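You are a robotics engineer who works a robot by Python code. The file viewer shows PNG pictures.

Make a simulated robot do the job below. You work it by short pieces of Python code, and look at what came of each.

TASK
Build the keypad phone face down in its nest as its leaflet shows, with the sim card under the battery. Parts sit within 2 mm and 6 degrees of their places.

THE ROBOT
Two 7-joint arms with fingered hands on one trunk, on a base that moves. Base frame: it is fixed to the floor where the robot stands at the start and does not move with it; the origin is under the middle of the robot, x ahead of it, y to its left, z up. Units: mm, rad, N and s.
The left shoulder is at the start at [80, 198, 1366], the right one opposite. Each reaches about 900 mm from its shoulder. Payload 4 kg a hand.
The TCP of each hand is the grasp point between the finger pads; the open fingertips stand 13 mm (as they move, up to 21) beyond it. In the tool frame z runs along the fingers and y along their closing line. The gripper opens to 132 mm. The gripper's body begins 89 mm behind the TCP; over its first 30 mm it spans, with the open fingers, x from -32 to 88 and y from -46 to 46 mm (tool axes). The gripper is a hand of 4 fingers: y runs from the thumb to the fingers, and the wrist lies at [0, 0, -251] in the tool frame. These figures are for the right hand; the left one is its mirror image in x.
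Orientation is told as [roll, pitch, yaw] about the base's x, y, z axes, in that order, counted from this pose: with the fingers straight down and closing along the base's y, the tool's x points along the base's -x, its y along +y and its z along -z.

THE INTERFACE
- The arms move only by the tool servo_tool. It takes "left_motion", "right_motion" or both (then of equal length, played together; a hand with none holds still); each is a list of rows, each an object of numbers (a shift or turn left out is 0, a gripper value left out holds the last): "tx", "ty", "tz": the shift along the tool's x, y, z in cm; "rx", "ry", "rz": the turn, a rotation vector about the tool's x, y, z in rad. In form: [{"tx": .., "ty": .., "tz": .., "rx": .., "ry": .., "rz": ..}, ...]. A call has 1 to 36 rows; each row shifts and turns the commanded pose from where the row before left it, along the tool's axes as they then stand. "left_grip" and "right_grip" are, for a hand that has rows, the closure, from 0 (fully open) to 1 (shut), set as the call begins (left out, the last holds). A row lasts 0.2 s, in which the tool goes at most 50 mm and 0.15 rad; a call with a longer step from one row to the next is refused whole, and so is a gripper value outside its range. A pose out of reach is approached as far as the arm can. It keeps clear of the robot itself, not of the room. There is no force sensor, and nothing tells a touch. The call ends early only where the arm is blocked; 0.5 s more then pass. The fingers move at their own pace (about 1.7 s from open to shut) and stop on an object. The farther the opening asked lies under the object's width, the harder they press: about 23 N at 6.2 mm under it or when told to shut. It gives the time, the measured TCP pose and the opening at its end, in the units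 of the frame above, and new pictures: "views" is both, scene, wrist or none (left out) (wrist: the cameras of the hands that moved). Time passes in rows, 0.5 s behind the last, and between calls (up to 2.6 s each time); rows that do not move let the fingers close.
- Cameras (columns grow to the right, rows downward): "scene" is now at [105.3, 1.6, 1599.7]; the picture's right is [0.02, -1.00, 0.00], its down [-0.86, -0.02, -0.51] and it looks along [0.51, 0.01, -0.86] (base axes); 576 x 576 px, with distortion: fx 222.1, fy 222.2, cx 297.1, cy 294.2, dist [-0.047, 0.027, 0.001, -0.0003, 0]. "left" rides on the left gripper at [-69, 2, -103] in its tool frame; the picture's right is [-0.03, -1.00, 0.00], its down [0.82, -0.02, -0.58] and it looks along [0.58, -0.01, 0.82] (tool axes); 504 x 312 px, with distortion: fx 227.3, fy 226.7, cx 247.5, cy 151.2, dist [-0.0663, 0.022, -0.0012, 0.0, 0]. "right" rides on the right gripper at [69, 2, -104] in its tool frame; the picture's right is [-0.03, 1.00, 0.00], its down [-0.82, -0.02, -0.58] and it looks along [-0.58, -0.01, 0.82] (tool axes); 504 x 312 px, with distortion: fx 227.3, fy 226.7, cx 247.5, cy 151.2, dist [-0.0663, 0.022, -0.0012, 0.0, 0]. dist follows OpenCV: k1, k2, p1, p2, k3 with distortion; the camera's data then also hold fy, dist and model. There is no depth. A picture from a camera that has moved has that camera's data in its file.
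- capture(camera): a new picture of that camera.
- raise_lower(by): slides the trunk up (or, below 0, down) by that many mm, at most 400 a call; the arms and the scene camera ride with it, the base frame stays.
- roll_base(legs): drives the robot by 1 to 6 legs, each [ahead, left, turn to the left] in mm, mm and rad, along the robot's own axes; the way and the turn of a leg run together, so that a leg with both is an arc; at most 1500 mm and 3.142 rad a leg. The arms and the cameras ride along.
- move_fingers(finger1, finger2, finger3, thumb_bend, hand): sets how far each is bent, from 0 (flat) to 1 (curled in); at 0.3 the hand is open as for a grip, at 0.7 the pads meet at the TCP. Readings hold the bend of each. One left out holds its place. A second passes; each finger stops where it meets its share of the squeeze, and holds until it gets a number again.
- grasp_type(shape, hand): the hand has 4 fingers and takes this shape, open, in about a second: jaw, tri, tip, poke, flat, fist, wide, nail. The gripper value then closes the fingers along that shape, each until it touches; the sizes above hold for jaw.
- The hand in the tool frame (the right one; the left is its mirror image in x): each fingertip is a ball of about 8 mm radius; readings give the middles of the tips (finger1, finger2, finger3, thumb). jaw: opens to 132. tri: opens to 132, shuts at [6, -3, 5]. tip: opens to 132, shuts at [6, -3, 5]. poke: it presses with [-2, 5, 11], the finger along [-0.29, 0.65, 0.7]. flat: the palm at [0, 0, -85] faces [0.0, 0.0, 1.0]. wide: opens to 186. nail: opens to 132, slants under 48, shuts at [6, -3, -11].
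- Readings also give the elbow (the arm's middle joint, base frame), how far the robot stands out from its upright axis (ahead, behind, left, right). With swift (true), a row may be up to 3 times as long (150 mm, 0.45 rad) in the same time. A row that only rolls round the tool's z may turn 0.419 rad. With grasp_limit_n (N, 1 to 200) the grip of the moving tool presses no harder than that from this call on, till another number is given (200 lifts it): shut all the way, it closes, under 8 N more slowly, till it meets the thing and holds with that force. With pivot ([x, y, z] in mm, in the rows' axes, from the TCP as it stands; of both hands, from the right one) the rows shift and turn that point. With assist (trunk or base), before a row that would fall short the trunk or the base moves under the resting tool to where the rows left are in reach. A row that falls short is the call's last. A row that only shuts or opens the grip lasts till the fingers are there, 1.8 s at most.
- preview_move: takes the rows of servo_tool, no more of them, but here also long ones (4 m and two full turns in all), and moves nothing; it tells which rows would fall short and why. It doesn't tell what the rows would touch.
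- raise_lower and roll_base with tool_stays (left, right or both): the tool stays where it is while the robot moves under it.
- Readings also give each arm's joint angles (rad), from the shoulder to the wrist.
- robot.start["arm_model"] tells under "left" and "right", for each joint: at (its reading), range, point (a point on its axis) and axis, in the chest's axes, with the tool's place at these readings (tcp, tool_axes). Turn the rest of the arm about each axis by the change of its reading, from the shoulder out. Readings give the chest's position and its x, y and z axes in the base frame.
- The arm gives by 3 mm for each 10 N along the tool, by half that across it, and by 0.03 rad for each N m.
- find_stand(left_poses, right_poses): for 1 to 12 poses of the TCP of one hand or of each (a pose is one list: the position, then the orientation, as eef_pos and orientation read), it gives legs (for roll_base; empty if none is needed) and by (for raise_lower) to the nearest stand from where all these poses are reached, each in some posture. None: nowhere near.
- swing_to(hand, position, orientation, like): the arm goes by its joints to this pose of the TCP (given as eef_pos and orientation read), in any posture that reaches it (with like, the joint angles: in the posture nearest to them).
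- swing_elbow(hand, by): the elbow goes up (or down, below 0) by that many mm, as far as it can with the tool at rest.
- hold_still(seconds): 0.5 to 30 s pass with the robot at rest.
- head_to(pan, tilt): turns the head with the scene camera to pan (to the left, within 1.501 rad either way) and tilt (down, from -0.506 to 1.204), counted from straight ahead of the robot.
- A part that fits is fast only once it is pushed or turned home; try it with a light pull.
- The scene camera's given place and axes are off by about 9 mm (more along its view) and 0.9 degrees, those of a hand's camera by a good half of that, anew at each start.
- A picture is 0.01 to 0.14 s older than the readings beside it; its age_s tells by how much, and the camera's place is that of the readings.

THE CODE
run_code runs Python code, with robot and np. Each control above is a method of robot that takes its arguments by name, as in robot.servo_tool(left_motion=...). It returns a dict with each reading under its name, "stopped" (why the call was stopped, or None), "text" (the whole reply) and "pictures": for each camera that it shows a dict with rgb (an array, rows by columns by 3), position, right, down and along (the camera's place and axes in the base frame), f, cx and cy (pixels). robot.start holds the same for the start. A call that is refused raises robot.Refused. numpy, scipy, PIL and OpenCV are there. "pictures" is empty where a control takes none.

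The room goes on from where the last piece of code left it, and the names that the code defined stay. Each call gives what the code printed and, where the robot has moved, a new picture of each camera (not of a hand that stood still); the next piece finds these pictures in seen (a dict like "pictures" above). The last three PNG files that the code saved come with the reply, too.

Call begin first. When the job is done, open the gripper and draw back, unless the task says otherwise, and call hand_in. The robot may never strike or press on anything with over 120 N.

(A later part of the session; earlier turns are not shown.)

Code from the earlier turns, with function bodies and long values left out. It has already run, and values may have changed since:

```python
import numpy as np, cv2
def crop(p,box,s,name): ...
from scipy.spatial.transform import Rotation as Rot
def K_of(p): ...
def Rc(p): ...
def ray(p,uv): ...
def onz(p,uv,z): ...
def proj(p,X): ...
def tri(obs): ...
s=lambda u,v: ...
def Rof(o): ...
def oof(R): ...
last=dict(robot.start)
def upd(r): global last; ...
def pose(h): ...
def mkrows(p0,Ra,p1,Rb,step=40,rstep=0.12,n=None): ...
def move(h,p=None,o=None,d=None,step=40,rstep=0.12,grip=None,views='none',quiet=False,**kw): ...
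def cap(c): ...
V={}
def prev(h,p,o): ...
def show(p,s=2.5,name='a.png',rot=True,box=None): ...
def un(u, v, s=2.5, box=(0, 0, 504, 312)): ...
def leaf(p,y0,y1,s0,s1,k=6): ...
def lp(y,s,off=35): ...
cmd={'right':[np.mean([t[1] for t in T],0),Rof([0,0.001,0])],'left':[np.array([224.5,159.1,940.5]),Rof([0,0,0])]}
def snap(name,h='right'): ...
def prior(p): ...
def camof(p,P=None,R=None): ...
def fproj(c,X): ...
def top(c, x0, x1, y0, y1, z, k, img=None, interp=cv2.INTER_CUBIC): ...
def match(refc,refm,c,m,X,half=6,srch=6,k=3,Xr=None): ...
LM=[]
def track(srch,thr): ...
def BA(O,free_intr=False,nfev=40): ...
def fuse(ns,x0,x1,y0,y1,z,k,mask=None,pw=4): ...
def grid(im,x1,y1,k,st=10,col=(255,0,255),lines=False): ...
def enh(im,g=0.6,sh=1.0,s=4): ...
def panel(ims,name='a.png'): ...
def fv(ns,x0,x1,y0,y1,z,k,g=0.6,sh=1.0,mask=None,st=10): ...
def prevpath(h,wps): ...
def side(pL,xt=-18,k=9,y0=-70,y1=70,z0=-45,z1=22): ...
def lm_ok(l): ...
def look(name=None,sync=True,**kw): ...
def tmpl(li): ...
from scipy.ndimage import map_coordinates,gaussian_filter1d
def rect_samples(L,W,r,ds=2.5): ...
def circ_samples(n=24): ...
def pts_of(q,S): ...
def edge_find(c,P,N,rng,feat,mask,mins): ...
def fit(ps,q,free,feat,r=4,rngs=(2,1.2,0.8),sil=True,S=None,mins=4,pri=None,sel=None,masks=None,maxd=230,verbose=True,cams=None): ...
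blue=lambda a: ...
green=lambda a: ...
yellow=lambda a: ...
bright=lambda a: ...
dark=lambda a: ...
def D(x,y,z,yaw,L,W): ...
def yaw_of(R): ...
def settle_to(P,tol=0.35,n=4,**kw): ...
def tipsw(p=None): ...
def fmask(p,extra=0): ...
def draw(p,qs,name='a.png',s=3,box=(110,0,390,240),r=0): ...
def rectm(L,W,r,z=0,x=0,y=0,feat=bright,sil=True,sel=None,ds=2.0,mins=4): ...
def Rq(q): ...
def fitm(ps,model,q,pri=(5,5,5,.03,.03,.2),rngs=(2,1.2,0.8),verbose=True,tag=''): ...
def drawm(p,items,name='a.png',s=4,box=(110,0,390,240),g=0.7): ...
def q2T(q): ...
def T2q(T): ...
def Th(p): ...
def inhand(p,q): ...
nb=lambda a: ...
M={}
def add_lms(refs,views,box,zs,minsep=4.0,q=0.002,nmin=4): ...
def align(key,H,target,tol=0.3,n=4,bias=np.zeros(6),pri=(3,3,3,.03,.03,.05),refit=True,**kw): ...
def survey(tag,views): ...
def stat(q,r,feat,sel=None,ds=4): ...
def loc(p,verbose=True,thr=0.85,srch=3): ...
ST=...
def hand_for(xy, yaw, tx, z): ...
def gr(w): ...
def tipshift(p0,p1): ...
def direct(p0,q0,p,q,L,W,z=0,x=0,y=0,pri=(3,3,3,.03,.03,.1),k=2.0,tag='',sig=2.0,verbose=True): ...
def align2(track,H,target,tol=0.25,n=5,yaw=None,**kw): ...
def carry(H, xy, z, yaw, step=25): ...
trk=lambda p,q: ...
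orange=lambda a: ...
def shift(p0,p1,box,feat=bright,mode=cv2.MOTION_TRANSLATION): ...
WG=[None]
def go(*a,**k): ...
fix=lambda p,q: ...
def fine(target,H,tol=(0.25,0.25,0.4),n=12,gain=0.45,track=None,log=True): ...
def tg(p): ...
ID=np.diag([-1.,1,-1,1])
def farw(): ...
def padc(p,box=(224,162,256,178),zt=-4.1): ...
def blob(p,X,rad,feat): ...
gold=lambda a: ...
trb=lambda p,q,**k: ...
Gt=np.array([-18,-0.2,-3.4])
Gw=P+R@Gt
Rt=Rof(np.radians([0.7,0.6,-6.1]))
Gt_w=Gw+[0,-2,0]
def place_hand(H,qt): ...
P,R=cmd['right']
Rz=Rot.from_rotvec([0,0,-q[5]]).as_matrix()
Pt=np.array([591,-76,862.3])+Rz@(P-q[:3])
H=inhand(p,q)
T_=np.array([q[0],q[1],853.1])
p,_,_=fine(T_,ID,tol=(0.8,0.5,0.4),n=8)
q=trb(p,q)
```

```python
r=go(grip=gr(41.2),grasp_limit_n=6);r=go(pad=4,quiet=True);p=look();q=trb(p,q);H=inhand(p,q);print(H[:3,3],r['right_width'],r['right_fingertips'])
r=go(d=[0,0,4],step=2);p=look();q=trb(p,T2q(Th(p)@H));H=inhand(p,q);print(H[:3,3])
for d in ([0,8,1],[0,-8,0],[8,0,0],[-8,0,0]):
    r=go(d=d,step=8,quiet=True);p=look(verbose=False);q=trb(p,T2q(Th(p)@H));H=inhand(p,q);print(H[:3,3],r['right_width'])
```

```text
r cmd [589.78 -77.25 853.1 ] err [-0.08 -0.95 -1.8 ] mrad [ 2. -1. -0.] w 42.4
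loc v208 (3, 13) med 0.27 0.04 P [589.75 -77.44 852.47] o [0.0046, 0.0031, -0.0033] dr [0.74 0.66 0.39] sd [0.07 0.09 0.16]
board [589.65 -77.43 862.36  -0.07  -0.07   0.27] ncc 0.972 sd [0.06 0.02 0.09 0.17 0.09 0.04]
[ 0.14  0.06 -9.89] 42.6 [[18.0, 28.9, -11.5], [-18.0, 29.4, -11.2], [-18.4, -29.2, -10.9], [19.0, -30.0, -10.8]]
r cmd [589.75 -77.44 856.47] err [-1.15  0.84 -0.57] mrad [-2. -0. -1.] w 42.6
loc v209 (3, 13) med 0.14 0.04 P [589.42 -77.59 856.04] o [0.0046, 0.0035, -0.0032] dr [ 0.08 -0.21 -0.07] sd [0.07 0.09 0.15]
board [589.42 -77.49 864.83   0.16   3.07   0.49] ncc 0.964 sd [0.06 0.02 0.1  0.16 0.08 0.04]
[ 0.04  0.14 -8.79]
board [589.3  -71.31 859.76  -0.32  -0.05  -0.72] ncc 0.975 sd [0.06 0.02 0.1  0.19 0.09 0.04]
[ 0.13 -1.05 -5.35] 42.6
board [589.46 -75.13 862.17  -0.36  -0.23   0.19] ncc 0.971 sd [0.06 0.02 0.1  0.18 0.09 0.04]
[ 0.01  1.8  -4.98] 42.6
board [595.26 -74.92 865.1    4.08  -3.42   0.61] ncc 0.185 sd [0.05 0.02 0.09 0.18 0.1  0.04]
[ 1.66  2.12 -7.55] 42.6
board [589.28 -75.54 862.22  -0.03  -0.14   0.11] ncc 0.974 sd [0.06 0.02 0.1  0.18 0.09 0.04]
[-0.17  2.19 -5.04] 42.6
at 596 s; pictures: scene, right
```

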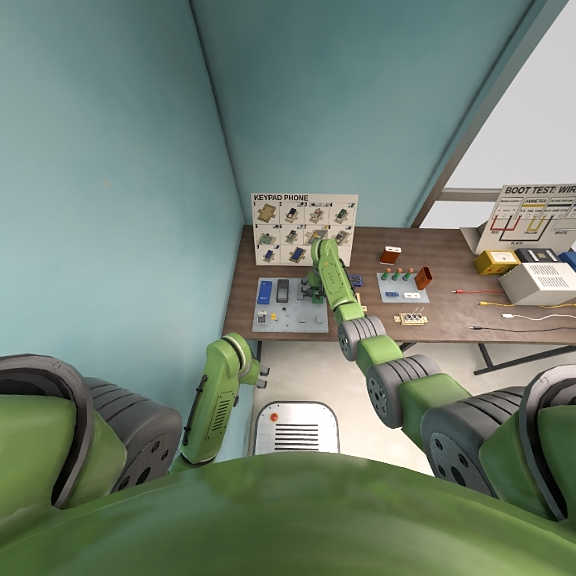

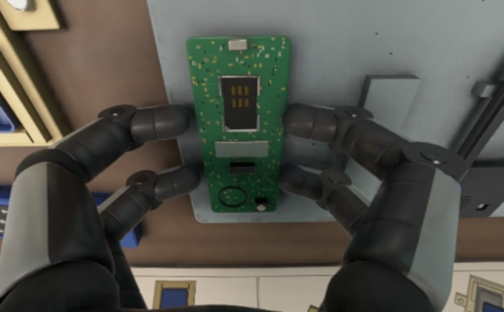

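```python
go(grip=gr(48.3),grasp_limit_n=200);go(pad=2,quiet=True);p=look();q=trb(p,np.array([589.3,-75.5,862.2,0,0,0]))
T_=np.array([q[0],q[1],853.3]);p,_,_=fine(T_,ID,tol=(0.8,0.5,0.4),n=8);q=trb(p,q)
r=go(grip=gr(37),grasp_limit_n=8);r=go(pad=4,quiet=True);p=look();q=trb(p,q);H=inhand(p,q);print(H[:3,3],r['right_width'],r['right_fingertips'])
r=go(d=[0,0,4],step=2);p=look();q=trb(p,T2q(Th(p)@H));H1=inhand(p,q);print(H1[:3,3])
if abs(H1[2,3]-H[2,3])<0.5:
  H=H1
  for d in ([0,6,0],[0,-6,0],[6,0,0],[-6,0,0]):
    r=go(d=d,step=8,quiet=True);p=look(verbose=False);q=trb(p,T2q(Th(p)@H));H1=inhand(p,q);print(H1[:3,3],r['right_width'])
    if abs(H1[2,3]-H[2,3])>0.7: break
```

```text
r cmd [589.09 -77.71 857.18] err [ 0.11 -0.19 -0.28] mrad [-0. -1. -1.] w 49.4
loc v214 (4, 13) med 0.40 0.04 P [589.03 -77.73 857.24] o [0.0034, 0.0037, -0.0034] dr [-0.15  0.36  0.78] sd [0.08 0.1  0.17]
board [589.27 -75.54 862.23   0.03  -0.12   0.13] ncc 0.973 sd [0.06 0.02 0.1  0.18 0.09 0.04]
0 err [ 0.24  2.2  -3.95]  49.4
1 err [ 0.34 -0.16 -0.77] cmd [ 0.    1.87 -3.36] got [-0.1   2.36 -3.18] 49.4
2 err [ 0.33 -0.16 -0.73] cmd [ 0.    0.   -0.35] got [ 0.01 -0.   -0.04] 49.4
3 err [ 0.32 -0.15 -0.73] cmd [ 0.    0.   -0.33] got [ 0.01 -0.    0.  ] 49.4
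4 err [0.21 0.46 2.27] cmd [ 0.    0.   -0.33] got [ 0.11 -0.61 -3.  ] 49.4
5 err [ 0.36 -0.84 -1.22] cmd [0.   0.21 1.93] got [-0.15  1.29  3.49] 49.4
6 err [ 0.28 -0.2  -0.57] cmd [ 0.   -0.38 -1.04] got [ 0.07 -0.63 -0.65] 49.4
7 err [ 0.3  -0.2  -0.54] cmd [ 0.    0.   -0.26] got [-0.02 -0.01 -0.03] 49.4
part [588.97 -75.34 853.84] [ 0.2   0.23 -0.21] hand [588.97 -75.34 853.84] nlm (3, 13)
board [589.34 -75.59 862.19  -0.04  -0.12   0.06] ncc 0.969 sd [0.06 0.02 0.1  0.17 0.09 0.04]
r cmd [588.97 -75.34 853.84] err [0.83 0.24 2.36] mrad [-1. -4.  1.] w 35.9
loc v223 (3, 13) med 0.21 0.04 P [589.9  -75.36 856.5 ] o [0.0041, 0.0024, -0.0031] dr [-0.14 -0.   -0.04] sd [0.08 0.09 0.15]
board [589.41 -74.83 861.96  -0.07  -0.17  -0.52] ncc 0.976 sd [0.06 0.02 0.1  0.19 0.09 0.04]
[ 0.51  0.55 -5.45] 37.6 [[17.5, 26.7, -11.1], [-18.0, 27.0, -11.3], [-17.9, -26.9, -11.1], [18.7, -27.2, -11.0]]
r cmd [589.9  -75.36 860.5 ] err [-0.6   0.16 -3.8 ] mrad [-1.  2.  0.] w 37.5
loc v224 (3, 14) med 0.19 0.05 P [589.17 -75.58 857.31] o [0.0035, 0.0041, -0.0032] dr [ 0.1   0.15 -0.09] sd [0.07 0.09 0.16]
board [588.64 -74.85 862.1   -0.06  -0.23  -0.59] ncc 0.974 sd [0.06 0.02 0.1  0.19 0.09 0.04]
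[ 0.55  0.75 -4.79]
at 609 s; pictures: scene, right
```

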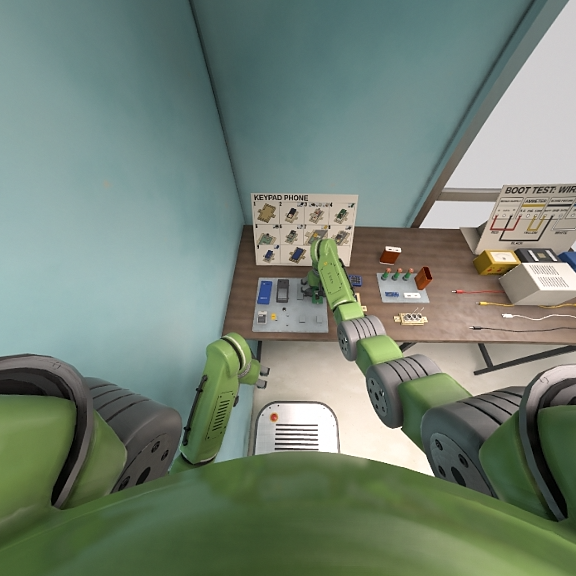

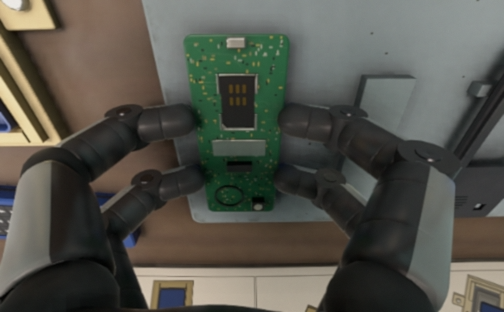

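```python
go(grip=gr(42));go(pad=2,quiet=True);p=look();q=trb(p,q)
T_=np.array([q[0],q[1],857.6]);p,_,_=fine(T_,ID,tol=(0.8,0.5,0.35),n=8);q=trb(p,q);print(inhand(p,q)[:3,3],np.degrees(q[5]-yaw_of(p['est'][1])))
r=go(grip=gr(34.5),grasp_limit_n=2,settle=0);print(r['right_width'])
for i in range(3): r=go(pad=1,settle=0,quiet=True);print(r['right_width'],r['right_eef_pos'])
p=look();q=trb(p,q);H=inhand(p,q);print(H[:3,3],r['right_width'],r['right_fingertips']);pc=p
r=go(d=[0,0,3.5],step=1);p=look();q=trb(p,T2q(Th(p)@H));H1=inhand(p,q);print(H1[:3,3],tipshift(pc,p).round(2).tolist())
if abs(H1[2,3]-H[2,3])<0.6:
  H=H1
  for d in ([0,6,0],[0,-6,0],[6,0,0],[-6,0,0],[0,6,0],[0,-6,0]):
    r=go(d=d,step=6,quiet=True);p=look(verbose=False);q=trb(p,T2q(Th(p)@H));H1=inhand(p,q);print(H1[:3,3],r['right_width'],tipshift(pc,p).round(2).tolist())
    if abs(H1[2,3]-H[2,3])>0.7: break
```

```text
r cmd [589.17 -75.58 857.31] err [0.23 0.28 0.09] mrad [-1. -0.  0.] w 41.7
loc v225 (3, 13) med 0.24 0.04 P [589.24 -75.52 857.42] o [0.0037, 0.0039, -0.0033] dr [ 0.13  0.26 -0.38] sd [0.08 0.09 0.16]
board [588.64 -74.78 862.25  -0.07  -0.18  -0.58] ncc 0.975 sd [0.06 0.02 0.1  0.18 0.09 0.04]
0 err [-0.6   0.74  0.21]  41.7
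1 err [-0.57  0.4  -0.03] cmd [-0.27  0.33  0.  ] got [-0.03  0.34  0.24] 41.7
part [589.21 -75.18 857.63] [ 0.21  0.22 -0.18] hand [589.21 -75.18 857.63] nlm (3, 13)
board [588.68 -74.79 862.22  -0.05  -0.11  -0.6 ] ncc 0.979 sd [0.06 0.02 0.1  0.18 0.09 0.04]
[ 0.55  0.4  -4.58] -0.41915739929399837
r cmd [589.21 -75.18 857.63] err [0.19 0.28 0.27] mrad [1. 0. 0.] w 36.9
36.9
35.9 [588.7, -75.2, 858.0]
35.8 [588.7, -75.3, 858.1]
35.8 [588.7, -75.3, 858.1]
loc v228 (4, 14) med 0.25 0.06 P [589.29 -75.13 858.19] o [0.0031, 0.0037, -0.003] dr [ 0.82  0.52 -0.56] sd [0.08 0.09 0.15]
board [588.81 -75.14 862.07  -0.04  -0.22  -0.88] ncc 0.964 sd [0.06 0.02 0.11 0.2  0.1  0.04]
[ 0.5   0.01 -3.88] 35.8 [[17.2, 26.4, -10.7], [-17.3, 24.6, -11.0], [-18.4, -25.8, -11.2], [19.1, -25.8, -11.1]]
r cmd [589.29 -75.13 861.69] err [-0.49 -0.87 -0.19] mrad [-0.  0.  0.] w 35.7
loc v229 (3, 14) med 0.25 0.05 P [588.67 -75.   861.72] o [0.0034, 0.0043, -0.0033] dr [ 0.33  0.24 -0.11] sd [0.08 0.09 0.17]
board [588.12 -74.92 865.65  -0.02   0.23  -0.91] ncc 0.964 sd [0.06 0.02 0.1  0.19 0.1  0.04]
[ 0.57  0.09 -3.92] [[0.08, -0.08], [0.33, -0.18], [0.34, -0.15], [0.21, -0.05]]
board [588.92 -69.72 865.74   0.04   0.25  -0.9 ] ncc 0.964 sd [0.06 0.02 0.1  0.19 0.1  0.04]
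[ 0.59  0.09 -3.95] 35.7 [[0.11, -0.11], [0.2, -0.26], [0.27, -0.16], [0.21, -0.08]]
board [588.31 -75.11 865.37  -0.01   0.26  -0.93] ncc 0.964 sd [0.06 0.02 0.1  0.19 0.1  0.04]
[ 0.57  0.09 -3.92] 35.7 [[0.05, -0.1], [0.29, -0.23], [0.3, -0.12], [0.24, -0.06]]
board [594.06 -76.25 863.2   -0.02   0.22  -0.87] ncc 0.963 sd [0.06 0.02 0.1  0.19 0.1  0.04]
[ 0.56  0.1  -3.92] 35.7 [[0.07, -0.07], [0.29, -0.06], [0.31, -0.06], [0.22, -0.07]]
board [588.34 -74.76 865.17   0.01   0.29  -0.94] ncc 0.964 sd [0.06 0.02 0.1  0.19 0.1  0.04]
[ 0.56  0.1  -3.91] 35.7 [[0.08, -0.06], [0.31, -0.13], [0.29, -0.11], [0.24, -0.07]]
board [588.01 -69.63 865.52   0.06   0.17  -0.89] ncc 0.965 sd [0.06 0.02 0.1  0.19 0.1  0.04]
[ 0.56  0.1  -3.91] 35.7 [[0.08, -0.11], [0.3, -0.18], [0.29, -0.13], [0.27, -0.11]]
board [588.14 -75.01 865.83   0.03   0.22  -0.91] ncc 0.964 sd [0.06 0.02 0.1  0.19 0.1  0.04]
[ 0.56  0.1  -3.9 ] 35.7 [[0.06, -0.1], [0.33, -0.19], [0.31, -0.11], [0.23, -0.06]]
at 623 s; pictures: scene, right
```

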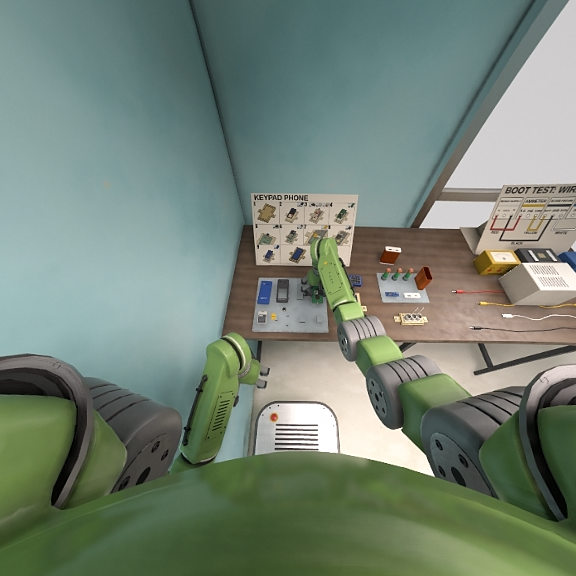

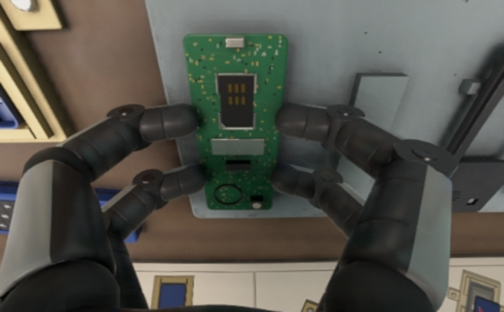

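```python
WG[0]=35.7;H=H1
def legs(Pt,Rt,H,tr,n,step=5,lim=0.35):
    P,R=cmd['right'];P=P.copy();R=R.copy();rv=Rot.from_matrix(Rt@R.T).as_rotvec();z0=H[2,3]
    for i in range(1,n+1):
        go(P+(Pt-P)*i/n,Rot.from_rotvec(rv*i/n).as_matrix()@R,step=step,rstep=0.02,quiet=True)
        p=snap('t');p['est']=prior(p);q=tr(p,T2q(Th(p)@H),verbose=False);H=inhand(p,q);print(i,H[:3,3],last['right_width'])
        if abs(H[2,3]-z0)>lim: raise RuntimeError('slipping')
    return H
go(d=[0,0,7.5],step=1.5)
P,R=cmd['right'];Rt=Rof([0,0,0.001-(q[5]-yaw_of(R))]);Pt=np.array([519.8,-212.42,873.5])-Rt@H[:3,3]
H=legs(Pt,Rt,H,trb,4)
p=look();q=trb(p,T2q(Th(p)@H));H=inhand(p,q)
drawm(p,[(M['board'],q),(M['shell'][:1],np.array([519.8,-212.42,866.4,0,0,0.001]))])
```

```text
r cmd [588.68 -75.09 869.42] err [ 0.42 -0.21 -0.52] mrad [-1.  0.  0.] w 35.7
1 [ 0.56  0.1  -3.9 ] 35.7
2 [ 0.59  0.11 -3.96] 35.7
3 [ 0.58  0.1  -3.97] 35.7
4 [ 0.56  0.09 -3.93] 35.7
loc v236 (11, 36) med 0.41 0.09 P [ 520.86 -214.12  868.62] o [-0.004, -0.0011, 0.0143] dr [-0.01 -0.04  0.27] sd [0.15 0.04 0.11]
board [ 520.29 -214.02  872.54   -0.49   -0.09    0.06] ncc 0.961 sd [0.06 0.02 0.1  0.19 0.09 0.04]
at 635 s; pictures: scene, right, a.png
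```

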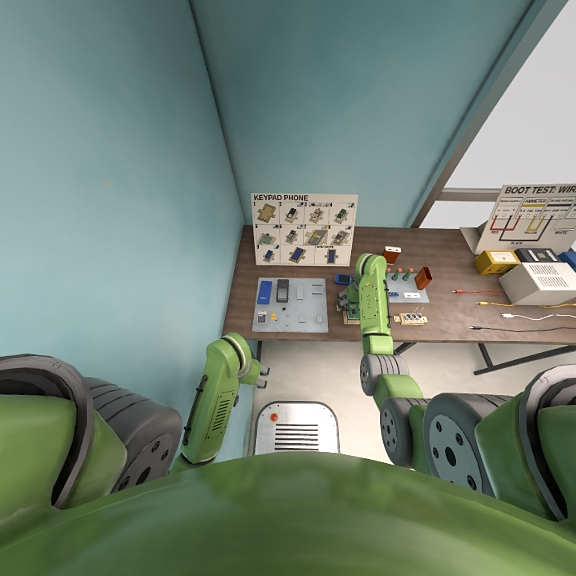

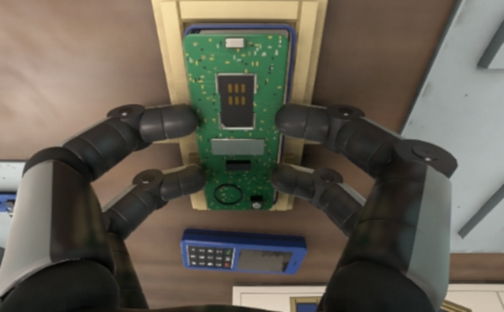

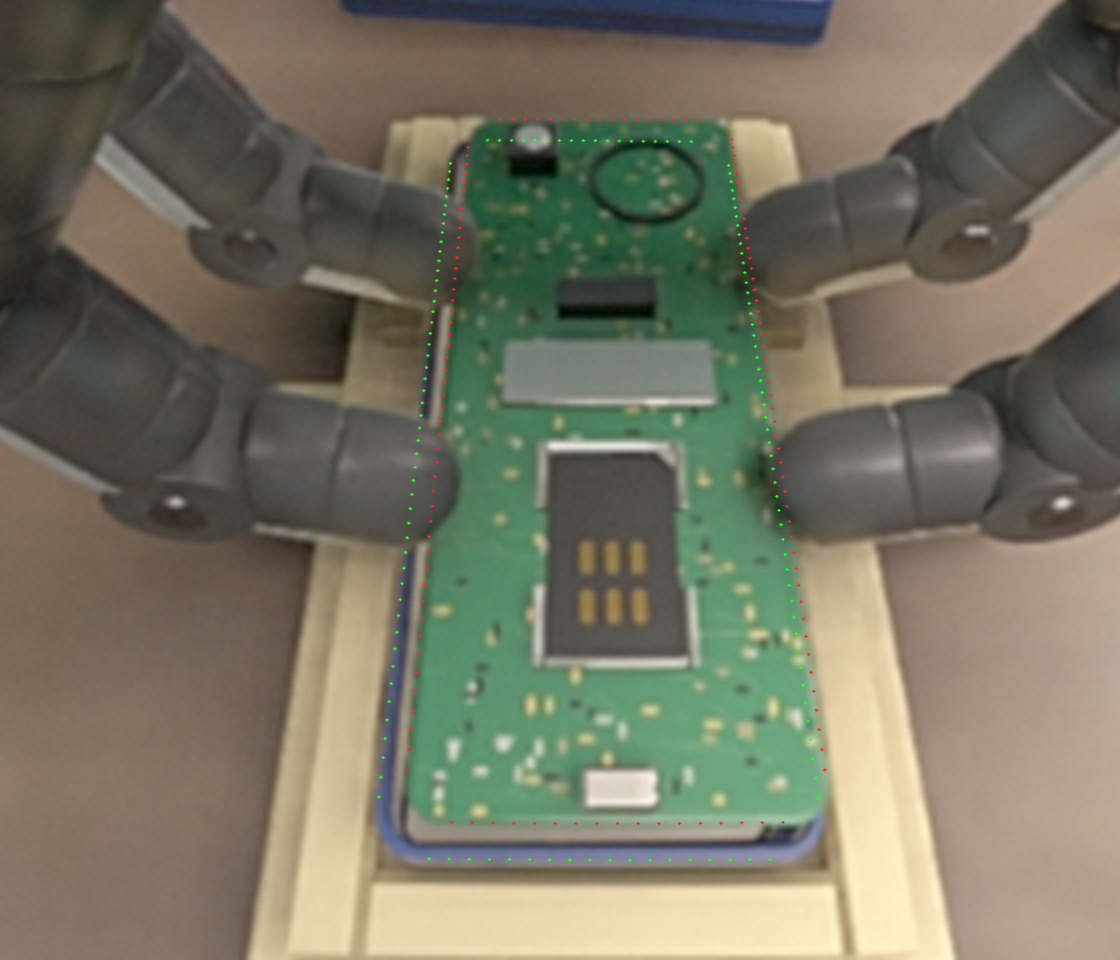

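```python
p,q,H=fine([519.8,-212.42,870.3],H,tol=(0.5,0.5,0.7),n=4)
p,q,H=fine([519.8,-212.42,868.75],H,tol=(0.3,0.25,0.4),n=14)
q=trb(p,q)
Ms=[rectm(112,48,6,feat=dark,sil=False,sel=lambda S:S[:,0]<-0.35)]
s_=fitm([p],Ms,[519.8,-212.42,866.4,0,0,0],pri=(2,2,.01,.001,.001,.004),rngs=(1,0.8),tag='shell near end')
drawm(p,[(M['board'],q),(M['shell'][:1],np.array([519.8,-212.42,866.4,0,0,0.001]))],s=5,box=(150,10,330,225))
```

```text
0 err [-0.51  1.61 -2.25]  35.7
1 err [ 0.93  0.6  -0.52] cmd [-0.23  1.37 -1.91] got [-1.44  1.01 -1.73] 35.7
2 err [-1.29 -0.34  0.13] cmd [ 0.42  0.27 -0.23] got [ 2.22  0.95 -0.65] 35.7
3 err [ 1.12 -0.33 -0.03] cmd [-1.1  -0.15  0.  ] got [-2.41 -0.02  0.17] 35.7
part [ 518.68 -212.09  870.33] [-0.51 -0.12  0.1 ] hand [ 519.25 -212.19  866.41] nlm (10, 50)
0 err [ 1.15 -0.32 -1.57]  35.7
1 err [ 1.21 -0.28 -0.86] cmd [ 0.52 -0.14 -1.34] got [-0.06 -0.04 -0.71] 35.7
2 err [ 0.57 -0.24 -0.32] cmd [ 1.03 -0.13 -0.39] got [ 0.63 -0.04 -0.54] 35.7
3 err [ 0.16 -0.13 -0.17] cmd [ 0.26 -0.11 -0.15] got [ 0.41 -0.11 -0.15] 35.7
part [ 519.64 -212.29  868.92] [-0.45 -0.11  0.07] hand [ 520.2  -212.38  864.99] nlm (5, 48)
board [ 519.63 -212.29  868.92   -0.38   -0.09    0.07] ncc 0.962 sd [0.06 0.02 0.1  0.19 0.09 0.04]
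shell near end [ 519.37 -211.68  866.4    -0.01    0.04    0.28] sd [0.03 0.09 0.01 0.06 0.06 0.11] n 45 med 0.07
at 641 s; pictures: scene, right, a.png
```

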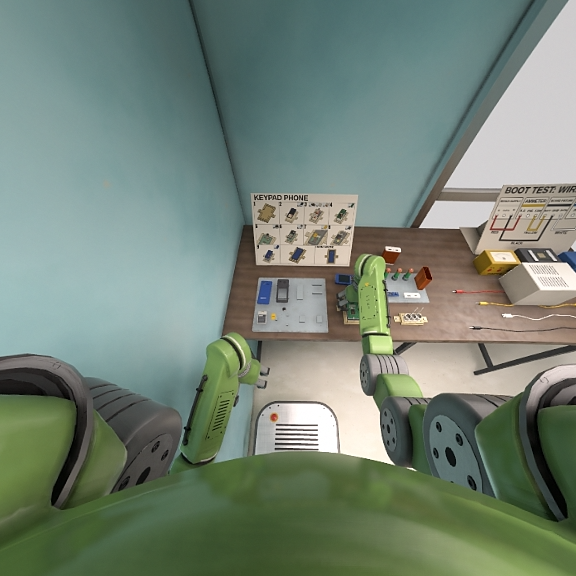

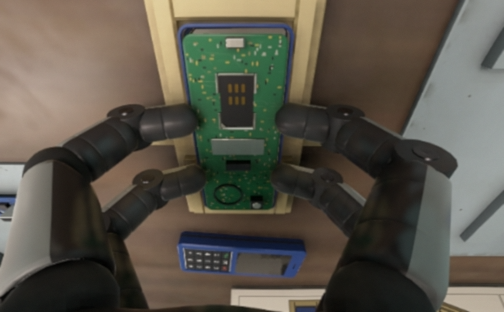

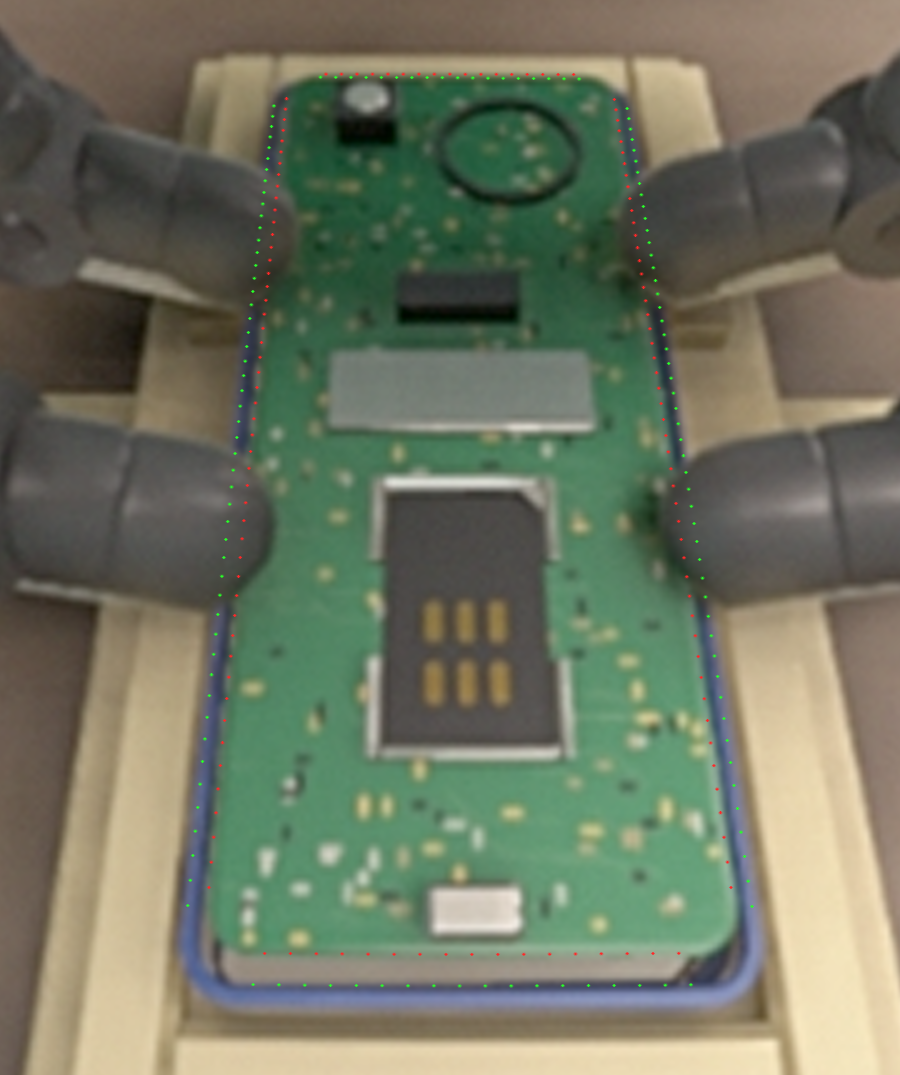

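```python
def prof(p,x0,x1,y0,y1,z,axis=0,k=10):
    im=top(camof(p),x0,x1,y0,y1,z,k).astype(float)
    return (x1-np.arange(im.shape[0])/k,im.mean(1)) if axis==0 else (y1-np.arange(im.shape[1])/k,im.mean(0))
def edges1(t,a,n=4):
    g=gaussian_filter1d(a,1.5,order=1);pk=[i for i in range(2,len(g)-2) if abs(g[i])>=abs(g[i-1]) and abs(g[i])>abs(g[i+1])]
    pk=sorted(sorted(pk,key=lambda i:-abs(g[i]))[:n]);return [(round(t[i],2),round(g[i]*10,1)) for i in pk]
for n in('kp0','dp0','k0'):
    t,a=prof(V[n],458,470,-222,-203,866.4);print(n,V[n]['est'][0][0],edges1(t,a.mean(1),5))
t,a=prof(p,456,472,-222,-203,866.4);print('now',edges1(t,a.mean(1),5))
t,a=prof(p,456,472,-222,-203,q[2]);print('board plane',edges1(t,green(a[None])[0],3),q[0]-53.8)
for xx in (475,490):
    t,a=prof(p,xx-4,xx+4,-242,-183,866.4,1);print(xx,edges1(t,a.mean(1),8))
    t,a=prof(V['kp0'],xx-4,xx+4,-242,-183,866.4,1);print(' ref',edges1(t,a.mean(1),8))
print(p['lmX'],p['lme'])
```

```text
kp0 490.5833175762056 [(np.float64(468.8), np.float64(-7.5)), (np.float64(468.0), np.float64(-7.5)), (np.float64(465.3), np.float64(-85.1)), (np.float64(463.3), np.float64(-18.9)), (np.float64(461.4), np.float64(99.9))]
dp0 500.0156567734986 [(np.float64(467.5), np.float64(-79.6)), (np.float64(466.2), np.float64(8.8)), (np.float64(465.0), np.float64(26.1)), (np.float64(463.7), np.float64(-25.7)), (np.float64(461.5), np.float64(91.9))]
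k0 502.3651903751329 [(np.float64(467.9), np.float64(-80.9)), (np.float64(466.7), np.float64(6.1)), (np.float64(465.3), np.float64(31.5)), (np.float64(463.9), np.float64(-28.7)), (np.float64(461.5), np.float64(94.1))]
now [(np.float64(471.4), np.float64(50.8)), (np.float64(468.0), np.float64(-57.1)), (np.float64(464.2), np.float64(-62.6)), (np.float64(463.4), np.float64(65.2)), (np.float64(459.9), np.float64(122.6))]
board plane [(np.float64(471.1), np.float64(-41.8)), (np.float64(465.7), np.float64(-43.1)), (np.float64(463.6), np.float64(-37.2))] 465.83424294805394
475 [(np.float64(-187.3), np.float64(-79.6)), (np.float64(-189.2), np.float64(-33.1)), (np.float64(-190.0), np.float64(28.5)), (np.float64(-202.9), np.float64(24.3)), (np.float64(-234.1), np.float64(22.5)), (np.float64(-235.1), np.float64(-73.0)), (np.float64(-235.9), np.float64(48.4)), (np.float64(-238.2), np.float64(90.7))]
 ref [(np.float64(-187.1), np.float64(-41.6)), (np.float64(-188.2), np.float64(-28.1)), (np.float64(-191.4), np.float64(90.9)), (np.float64(-210.8), np.float64(-17.3)), (np.float64(-222.5), np.float64(-18.1)), (np.float64(-233.7), np.float64(-77.1)), (np.float64(-235.8), np.float64(30.4)), (np.float64(-238.3), np.float64(57.2))]
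490 [(np.float64(-187.3), np.float64(-47.5)), (np.float64(-203.4), np.float64(54.0)), (np.float64(-204.5), np.float64(-84.7)), (np.float64(-221.3), np.float64(66.6)), (np.float64(-222.4), np.float64(-52.7)), (np.float64(-235.0), np.float64(-44.3)), (np.float64(-236.0), np.float64(28.8)), (np.float64(-238.2), np.float64(56.9))]
 ref [(np.float64(-187.2), np.float64(-53.2)), (np.float64(-191.3), np.float64(87.6)), (np.float64(-198.7), np.float64(-14.7)), (np.float64(-222.2), np.float64(-14.5)), (np.float64(-223.3), np.float64(14.4)), (np.float64(-233.5), np.float64(-70.0)), (np.float64(-235.7), np.float64(21.9)), (np.float64(-238.3), np.float64(46.8))]
[[ 587.78 -249.7   859.  ]
 [ 587.75 -175.86  858.93]
 [ 583.14 -238.98  863.41]
 [ 585.45 -171.25  858.99]
 [ 533.94 -169.05  856.17]] [0.66 0.49 1.24 1.   2.77]
at 641 s; pictures: none, as the robot has not moved
```

```python
xs_=[]
for n in('kp0','dp0','k0','sh0','v127','v135','c5'):
    t,a=prof(V[n],459,465,-228,-198,863);e=[x for x in edges1(t,a.mean(1),3) if x[1]>0];xs_.append(max(e,key=lambda x:x[1])[0])
print(xs_);xr=float(np.median(xs_))
ys_=np.linspace(-232,-194,24)
ST.append(dict(P=np.c_[np.full(24,xr),ys_,np.full(24,863.)],N=np.tile([1.,0,0],(24,1)),feat=bright,sil=True,mins=15))
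loc(p);q=trb(p,T2q(Th(p)@H))
t,a=prof(p,456,472,-222,-203,866.4);print('now',edges1(t,a.mean(1),5))
p,q,H=fine([519.8,-212.42,868.8],H,tol=(0.28,0.25,0.4),n=14)
t,a=prof(p,456,472,-222,-203,866.4);print('now',edges1(t,a.mean(1),6))
drawm(p,[(M['board'],q),(M['shell'][:1],np.array([519.8,-212.42,866.4,0,0,0.001]))],s=5,box=(150,10,330,225))
```

```text
[np.float64(462.1), np.float64(462.0), np.float64(461.9), np.float64(462.0), np.float64(462.2), np.float64(462.5), np.float64(461.9)]
loc v244 (9, 55) med 0.82 0.04 P [ 522.05 -212.38  864.9 ] o [-0.0031, -0.0011, 0.0143] dr [ 1.18  0.24 -0.7 ] sd [0.04 0.04 0.1 ]
board [ 521.49 -212.3   868.83   -0.37   -0.07    0.06] ncc 0.962 sd [0.06 0.02 0.1  0.19 0.09 0.04]
now [(np.float64(469.8), np.float64(-57.6)), (np.float64(468.9), np.float64(43.2)), (np.float64(466.1), np.float64(-62.6)), (np.float64(465.2), np.float64(64.5)), (np.float64(461.7), np.float64(123.6))]
0 err [-1.69 -0.12 -0.06]  35.7
1 err [-0.59 -0.07 -0.22] cmd [-1.44  0.    0.  ] got [-1.1  -0.06  0.17] 35.7
2 err [-0.56 -0.06 -0.25] cmd [-0.26  0.    0.  ] got [-0.03 -0.    0.03] 35.7
3 err [ 0.63 -0.02  0.42] cmd [-0.25  0.   -0.11] got [-1.19 -0.05 -0.67] 35.7
4 err [-0.28 -0.    0.12] cmd [0.28 0.   0.19] got [ 0.91 -0.01  0.29] 35.7
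part [ 520.08 -212.42  868.68] [-0.44 -0.13  0.03] hand [ 520.64 -212.51  864.75] nlm (7, 61)
now [(np.float64(471.7), np.float64(46.1)), (np.float64(468.4), np.float64(-53.4)), (np.float64(466.6), np.float64(-40.8)), (np.float64(465.2), np.float64(54.3)), (np.float64(463.4), np.float64(-47.3)), (np.float64(461.6), np.float64(116.2))]
at 645 s; pictures: scene, a.png
```

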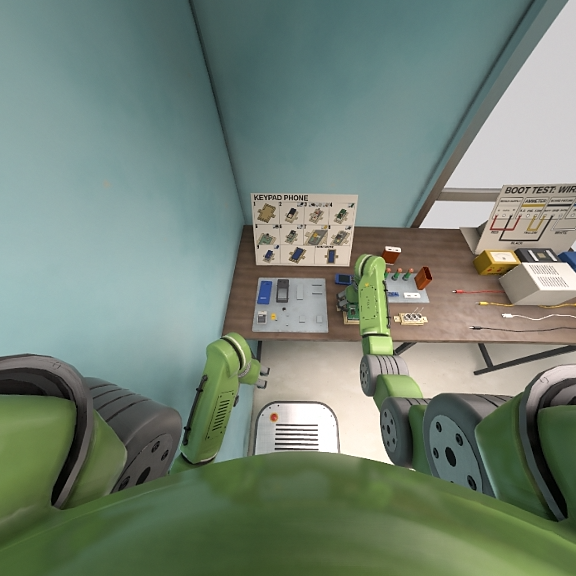

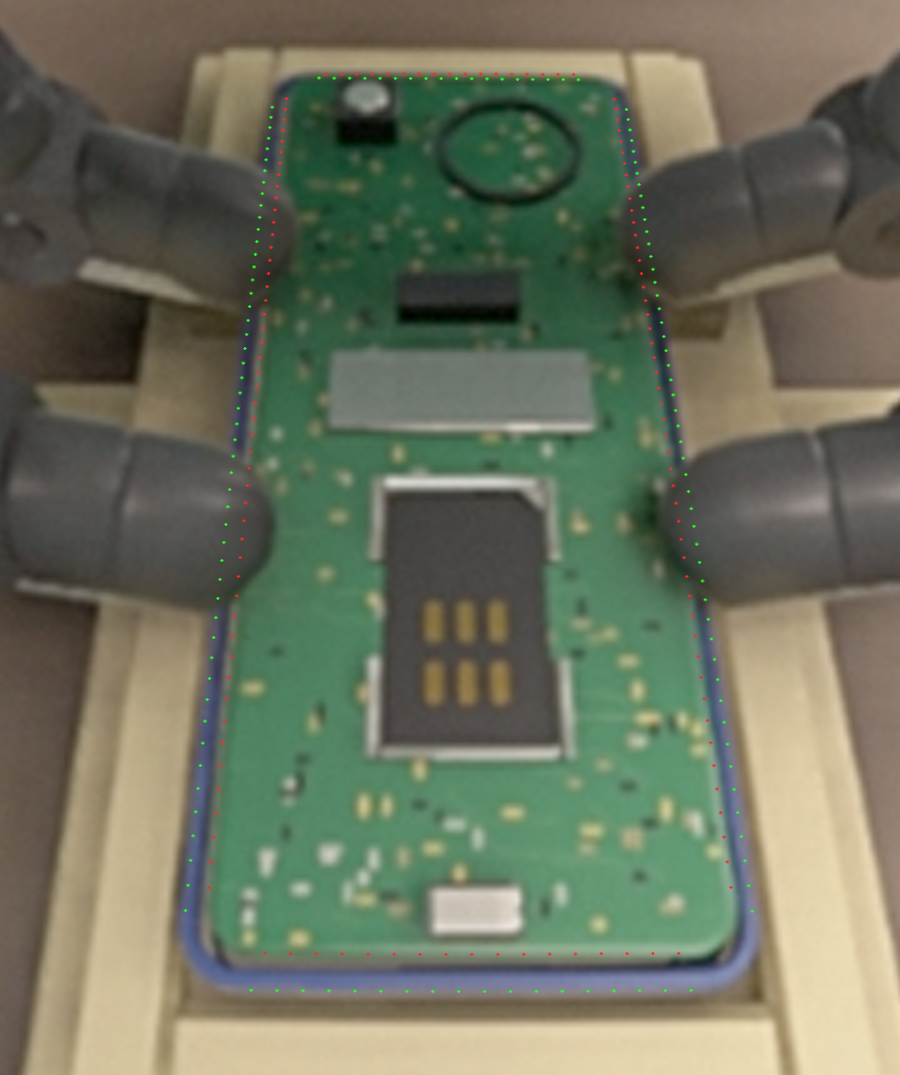

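```python
p,q,H=fine([519.7,-212.42,868.8],H,tol=(0.25,0.25,0.4),n=12)
t,a=prof(p,456,472,-222,-203,866.4);print('now',edges1(t,a.mean(1),6))
e=np.array([519.7,-212.42])-q[:2]
if abs(e).max()<0.4:
    WG[0]=None;go(grip=gr(42));go(pad=1,quiet=True);pr=look();q=trb(pr,q-[0,0,3,0,0,0]);drawm(pr,[(M['board'],q)],s=5,box=(150,10,330,225))
```

```text
0 err [-0.38 -0.    0.13]  35.7
1 err [-0.38  0.    0.15] cmd [-0.17  0.    0.  ] got [ 0.   -0.01 -0.03] 35.7
2 err [-0.39 -0.    0.15] cmd [-0.17  0.    0.  ] got [ 0.01  0.01 -0.  ] 35.7
3 err [-0.39  0.    0.13] cmd [-0.17  0.    0.  ] got [-0.   -0.    0.02] 35.7
4 err [ 0.74  0.06 -0.21] cmd [-0.17  0.    0.  ] got [-1.13 -0.06  0.34] 35.7
5 err [ 0.77  0.07 -0.21] cmd [0.33 0.   0.  ] got [-0.03 -0.02  0.01] 35.7
6 err [-0.22  0.06  0.39] cmd [0.35 0.   0.  ] got [ 0.99  0.01 -0.6 ] 35.7
part [ 519.92 -212.48  868.41] [-0.46 -0.1   0.07] hand [ 520.48 -212.57  864.48] nlm (8, 61)
now [(np.float64(471.6), np.float64(49.6)), (np.float64(468.2), np.float64(-55.2)), (np.float64(467.3), np.float64(42.6)), (np.float64(466.4), np.float64(-52.2)), (np.float64(465.1), np.float64(56.1)), (np.float64(461.7), np.float64(117.5))]
r cmd [ 520.48 -212.57  864.48] err [-0.28  1.17  0.02] mrad [-1. -1. -1.] w 41.5
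loc v257 (10, 72) med 0.66 0.11 P [ 520.42 -212.58  864.24] o [-0.0034, -0.001, 0.0141] dr [ 0.44 -0.19  0.34] sd [0.04 0.04 0.08]
board [ 519.63 -212.12  863.88   -0.36    0.14    0.05] ncc 0.962 sd [0.06 0.02 0.11 0.19 0.1  0.04]
at 653 s; pictures: scene, right, a.png
```

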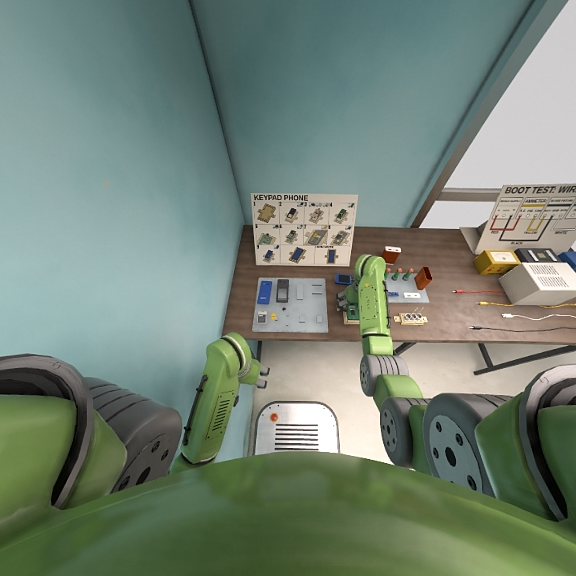

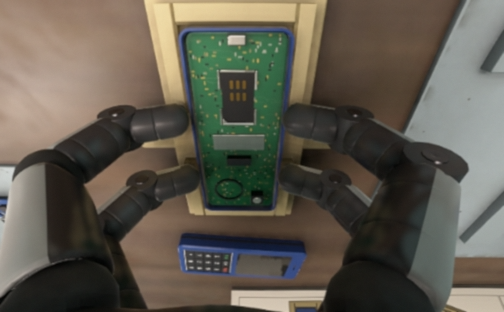

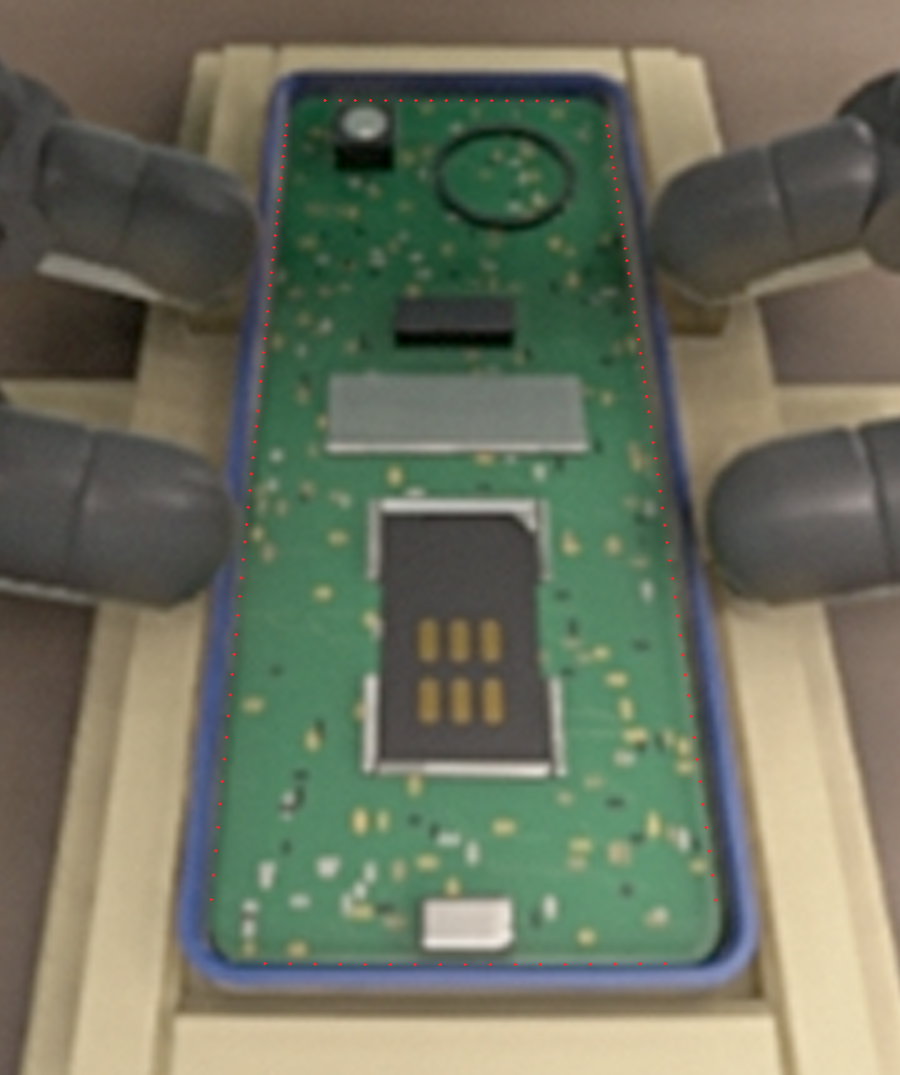

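```python
go(d=[0,0,28],step=6);upd(robot.grasp_type(shape='wide',hand='right'))
ps=survey('bo',[([490,-213,892],[0,0.1,0]),([545,-213,890],[0,0.1,0]),([595,-213,890],[0,0.1,0]),([550,-165,890],[0,0.1,0]),([550,-250,890],[0,0.1,0]),([510,-165,890],[0,0.1,0])])
for pp in ps[:4]: qB=trb(pp,np.array([519.7,-212.2,864,0,0,0]))
bn=[p['name'] for p in ps]
n0=len(LM);add_lms(['bo1','bo0'],bn,(472,570,-228,-196),[864.2],nmin=4,minsep=5)
Xs=np.array([l['X'] for l in LM[n0:]]);print(np.round(Xs[:,2],1),np.median(Xs[:,2]));BL=(n0,len(LM))
panel([fv(bn,455,585,-245,-181,z,8,0.7) for z in (864,865)],'a.png')
```

```text
r cmd [ 520.42 -212.58  892.24] err [-0.92  0.28 -0.24] mrad [-1. -1. -1.] w 41.5
loc bo0 (38, 126) med 0.38 0.06 P [ 489.93 -212.24  892.6 ] o [0.0022, 0.0999, 0.005] dr [-0.14  0.    0.47] sd [0.05 0.05 0.08]
loc bo1 (52, 87) med 0.28 0.04 P [ 545.5  -212.45  891.32] o [0.0031, 0.0995, 0.0048] dr [-0.75  0.08  0.58] sd [0.05 0.04 0.07]
loc bo2 (30, 46) med 0.27 0.03 P [ 595.78 -211.96  890.81] o [0.0028, 0.1011, 0.0051] dr [ 0.42 -0.24  0.11] sd [0.07 0.05 0.1 ]
loc bo3 (56, 68) med 0.35 0.07 P [ 549.36 -165.11  891.79] o [0.0039, 0.0999, 0.0049] dr [0.46 0.09 0.2 ] sd [0.06 0.05 0.09]
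loc bo4 (47, 86) med 0.36 0.05 P [ 548.89 -250.09  891.65] o [0.0043, 0.0989, 0.0051] dr [ 0.05 -0.03  0.59] sd [0.06 0.04 0.08]
loc bo5 (45, 118) med 0.27 0.08 P [ 508.63 -164.43  891.04] o [0.0024, 0.1013, 0.0041] dr [-0.01 -0.49 -0.22] sd [0.05 0.05 0.08]
board [ 519.61 -212.08  863.61   -0.91    0.15    0.02] ncc 0.922 sd [0.12 0.02 0.21 0.22 0.14 0.04]
board [ 518.99 -212.01  863.89   -5.57    0.8    -0.12] ncc 0.831 sd [0.03 0.02 0.14 0.32 0.17 0.04]
board [ 519.68 -211.28  874.89  -15.07   15.43   -0.94] ncc 0.420 sd [0.   0.02 0.22 0.23 0.12 0.01]
board [ 519.09 -212.6   863.48   -1.41    0.04   -0.05] ncc 0.747 sd [0.03 0.05 0.12 0.24 0.16 0.07]
new 41
[864.4 864.4 865.  865.1 868.7 865.2 864.8 865.1 865.4 865.1 864.4 864.2 865.1 864.2 865.  867.5 864.9 864.3 864.4 864.7 865.2 864.3 864.1 864.2
 864.2 864.2 864.3 864.4 864.2 865.2 864.6 864.5 864.8 864.7 864.6 864.5 864.3 869.1 864.9 866.8 864.8] 864.6574793246009
at 665 s; pictures: scene, right, a.png
```

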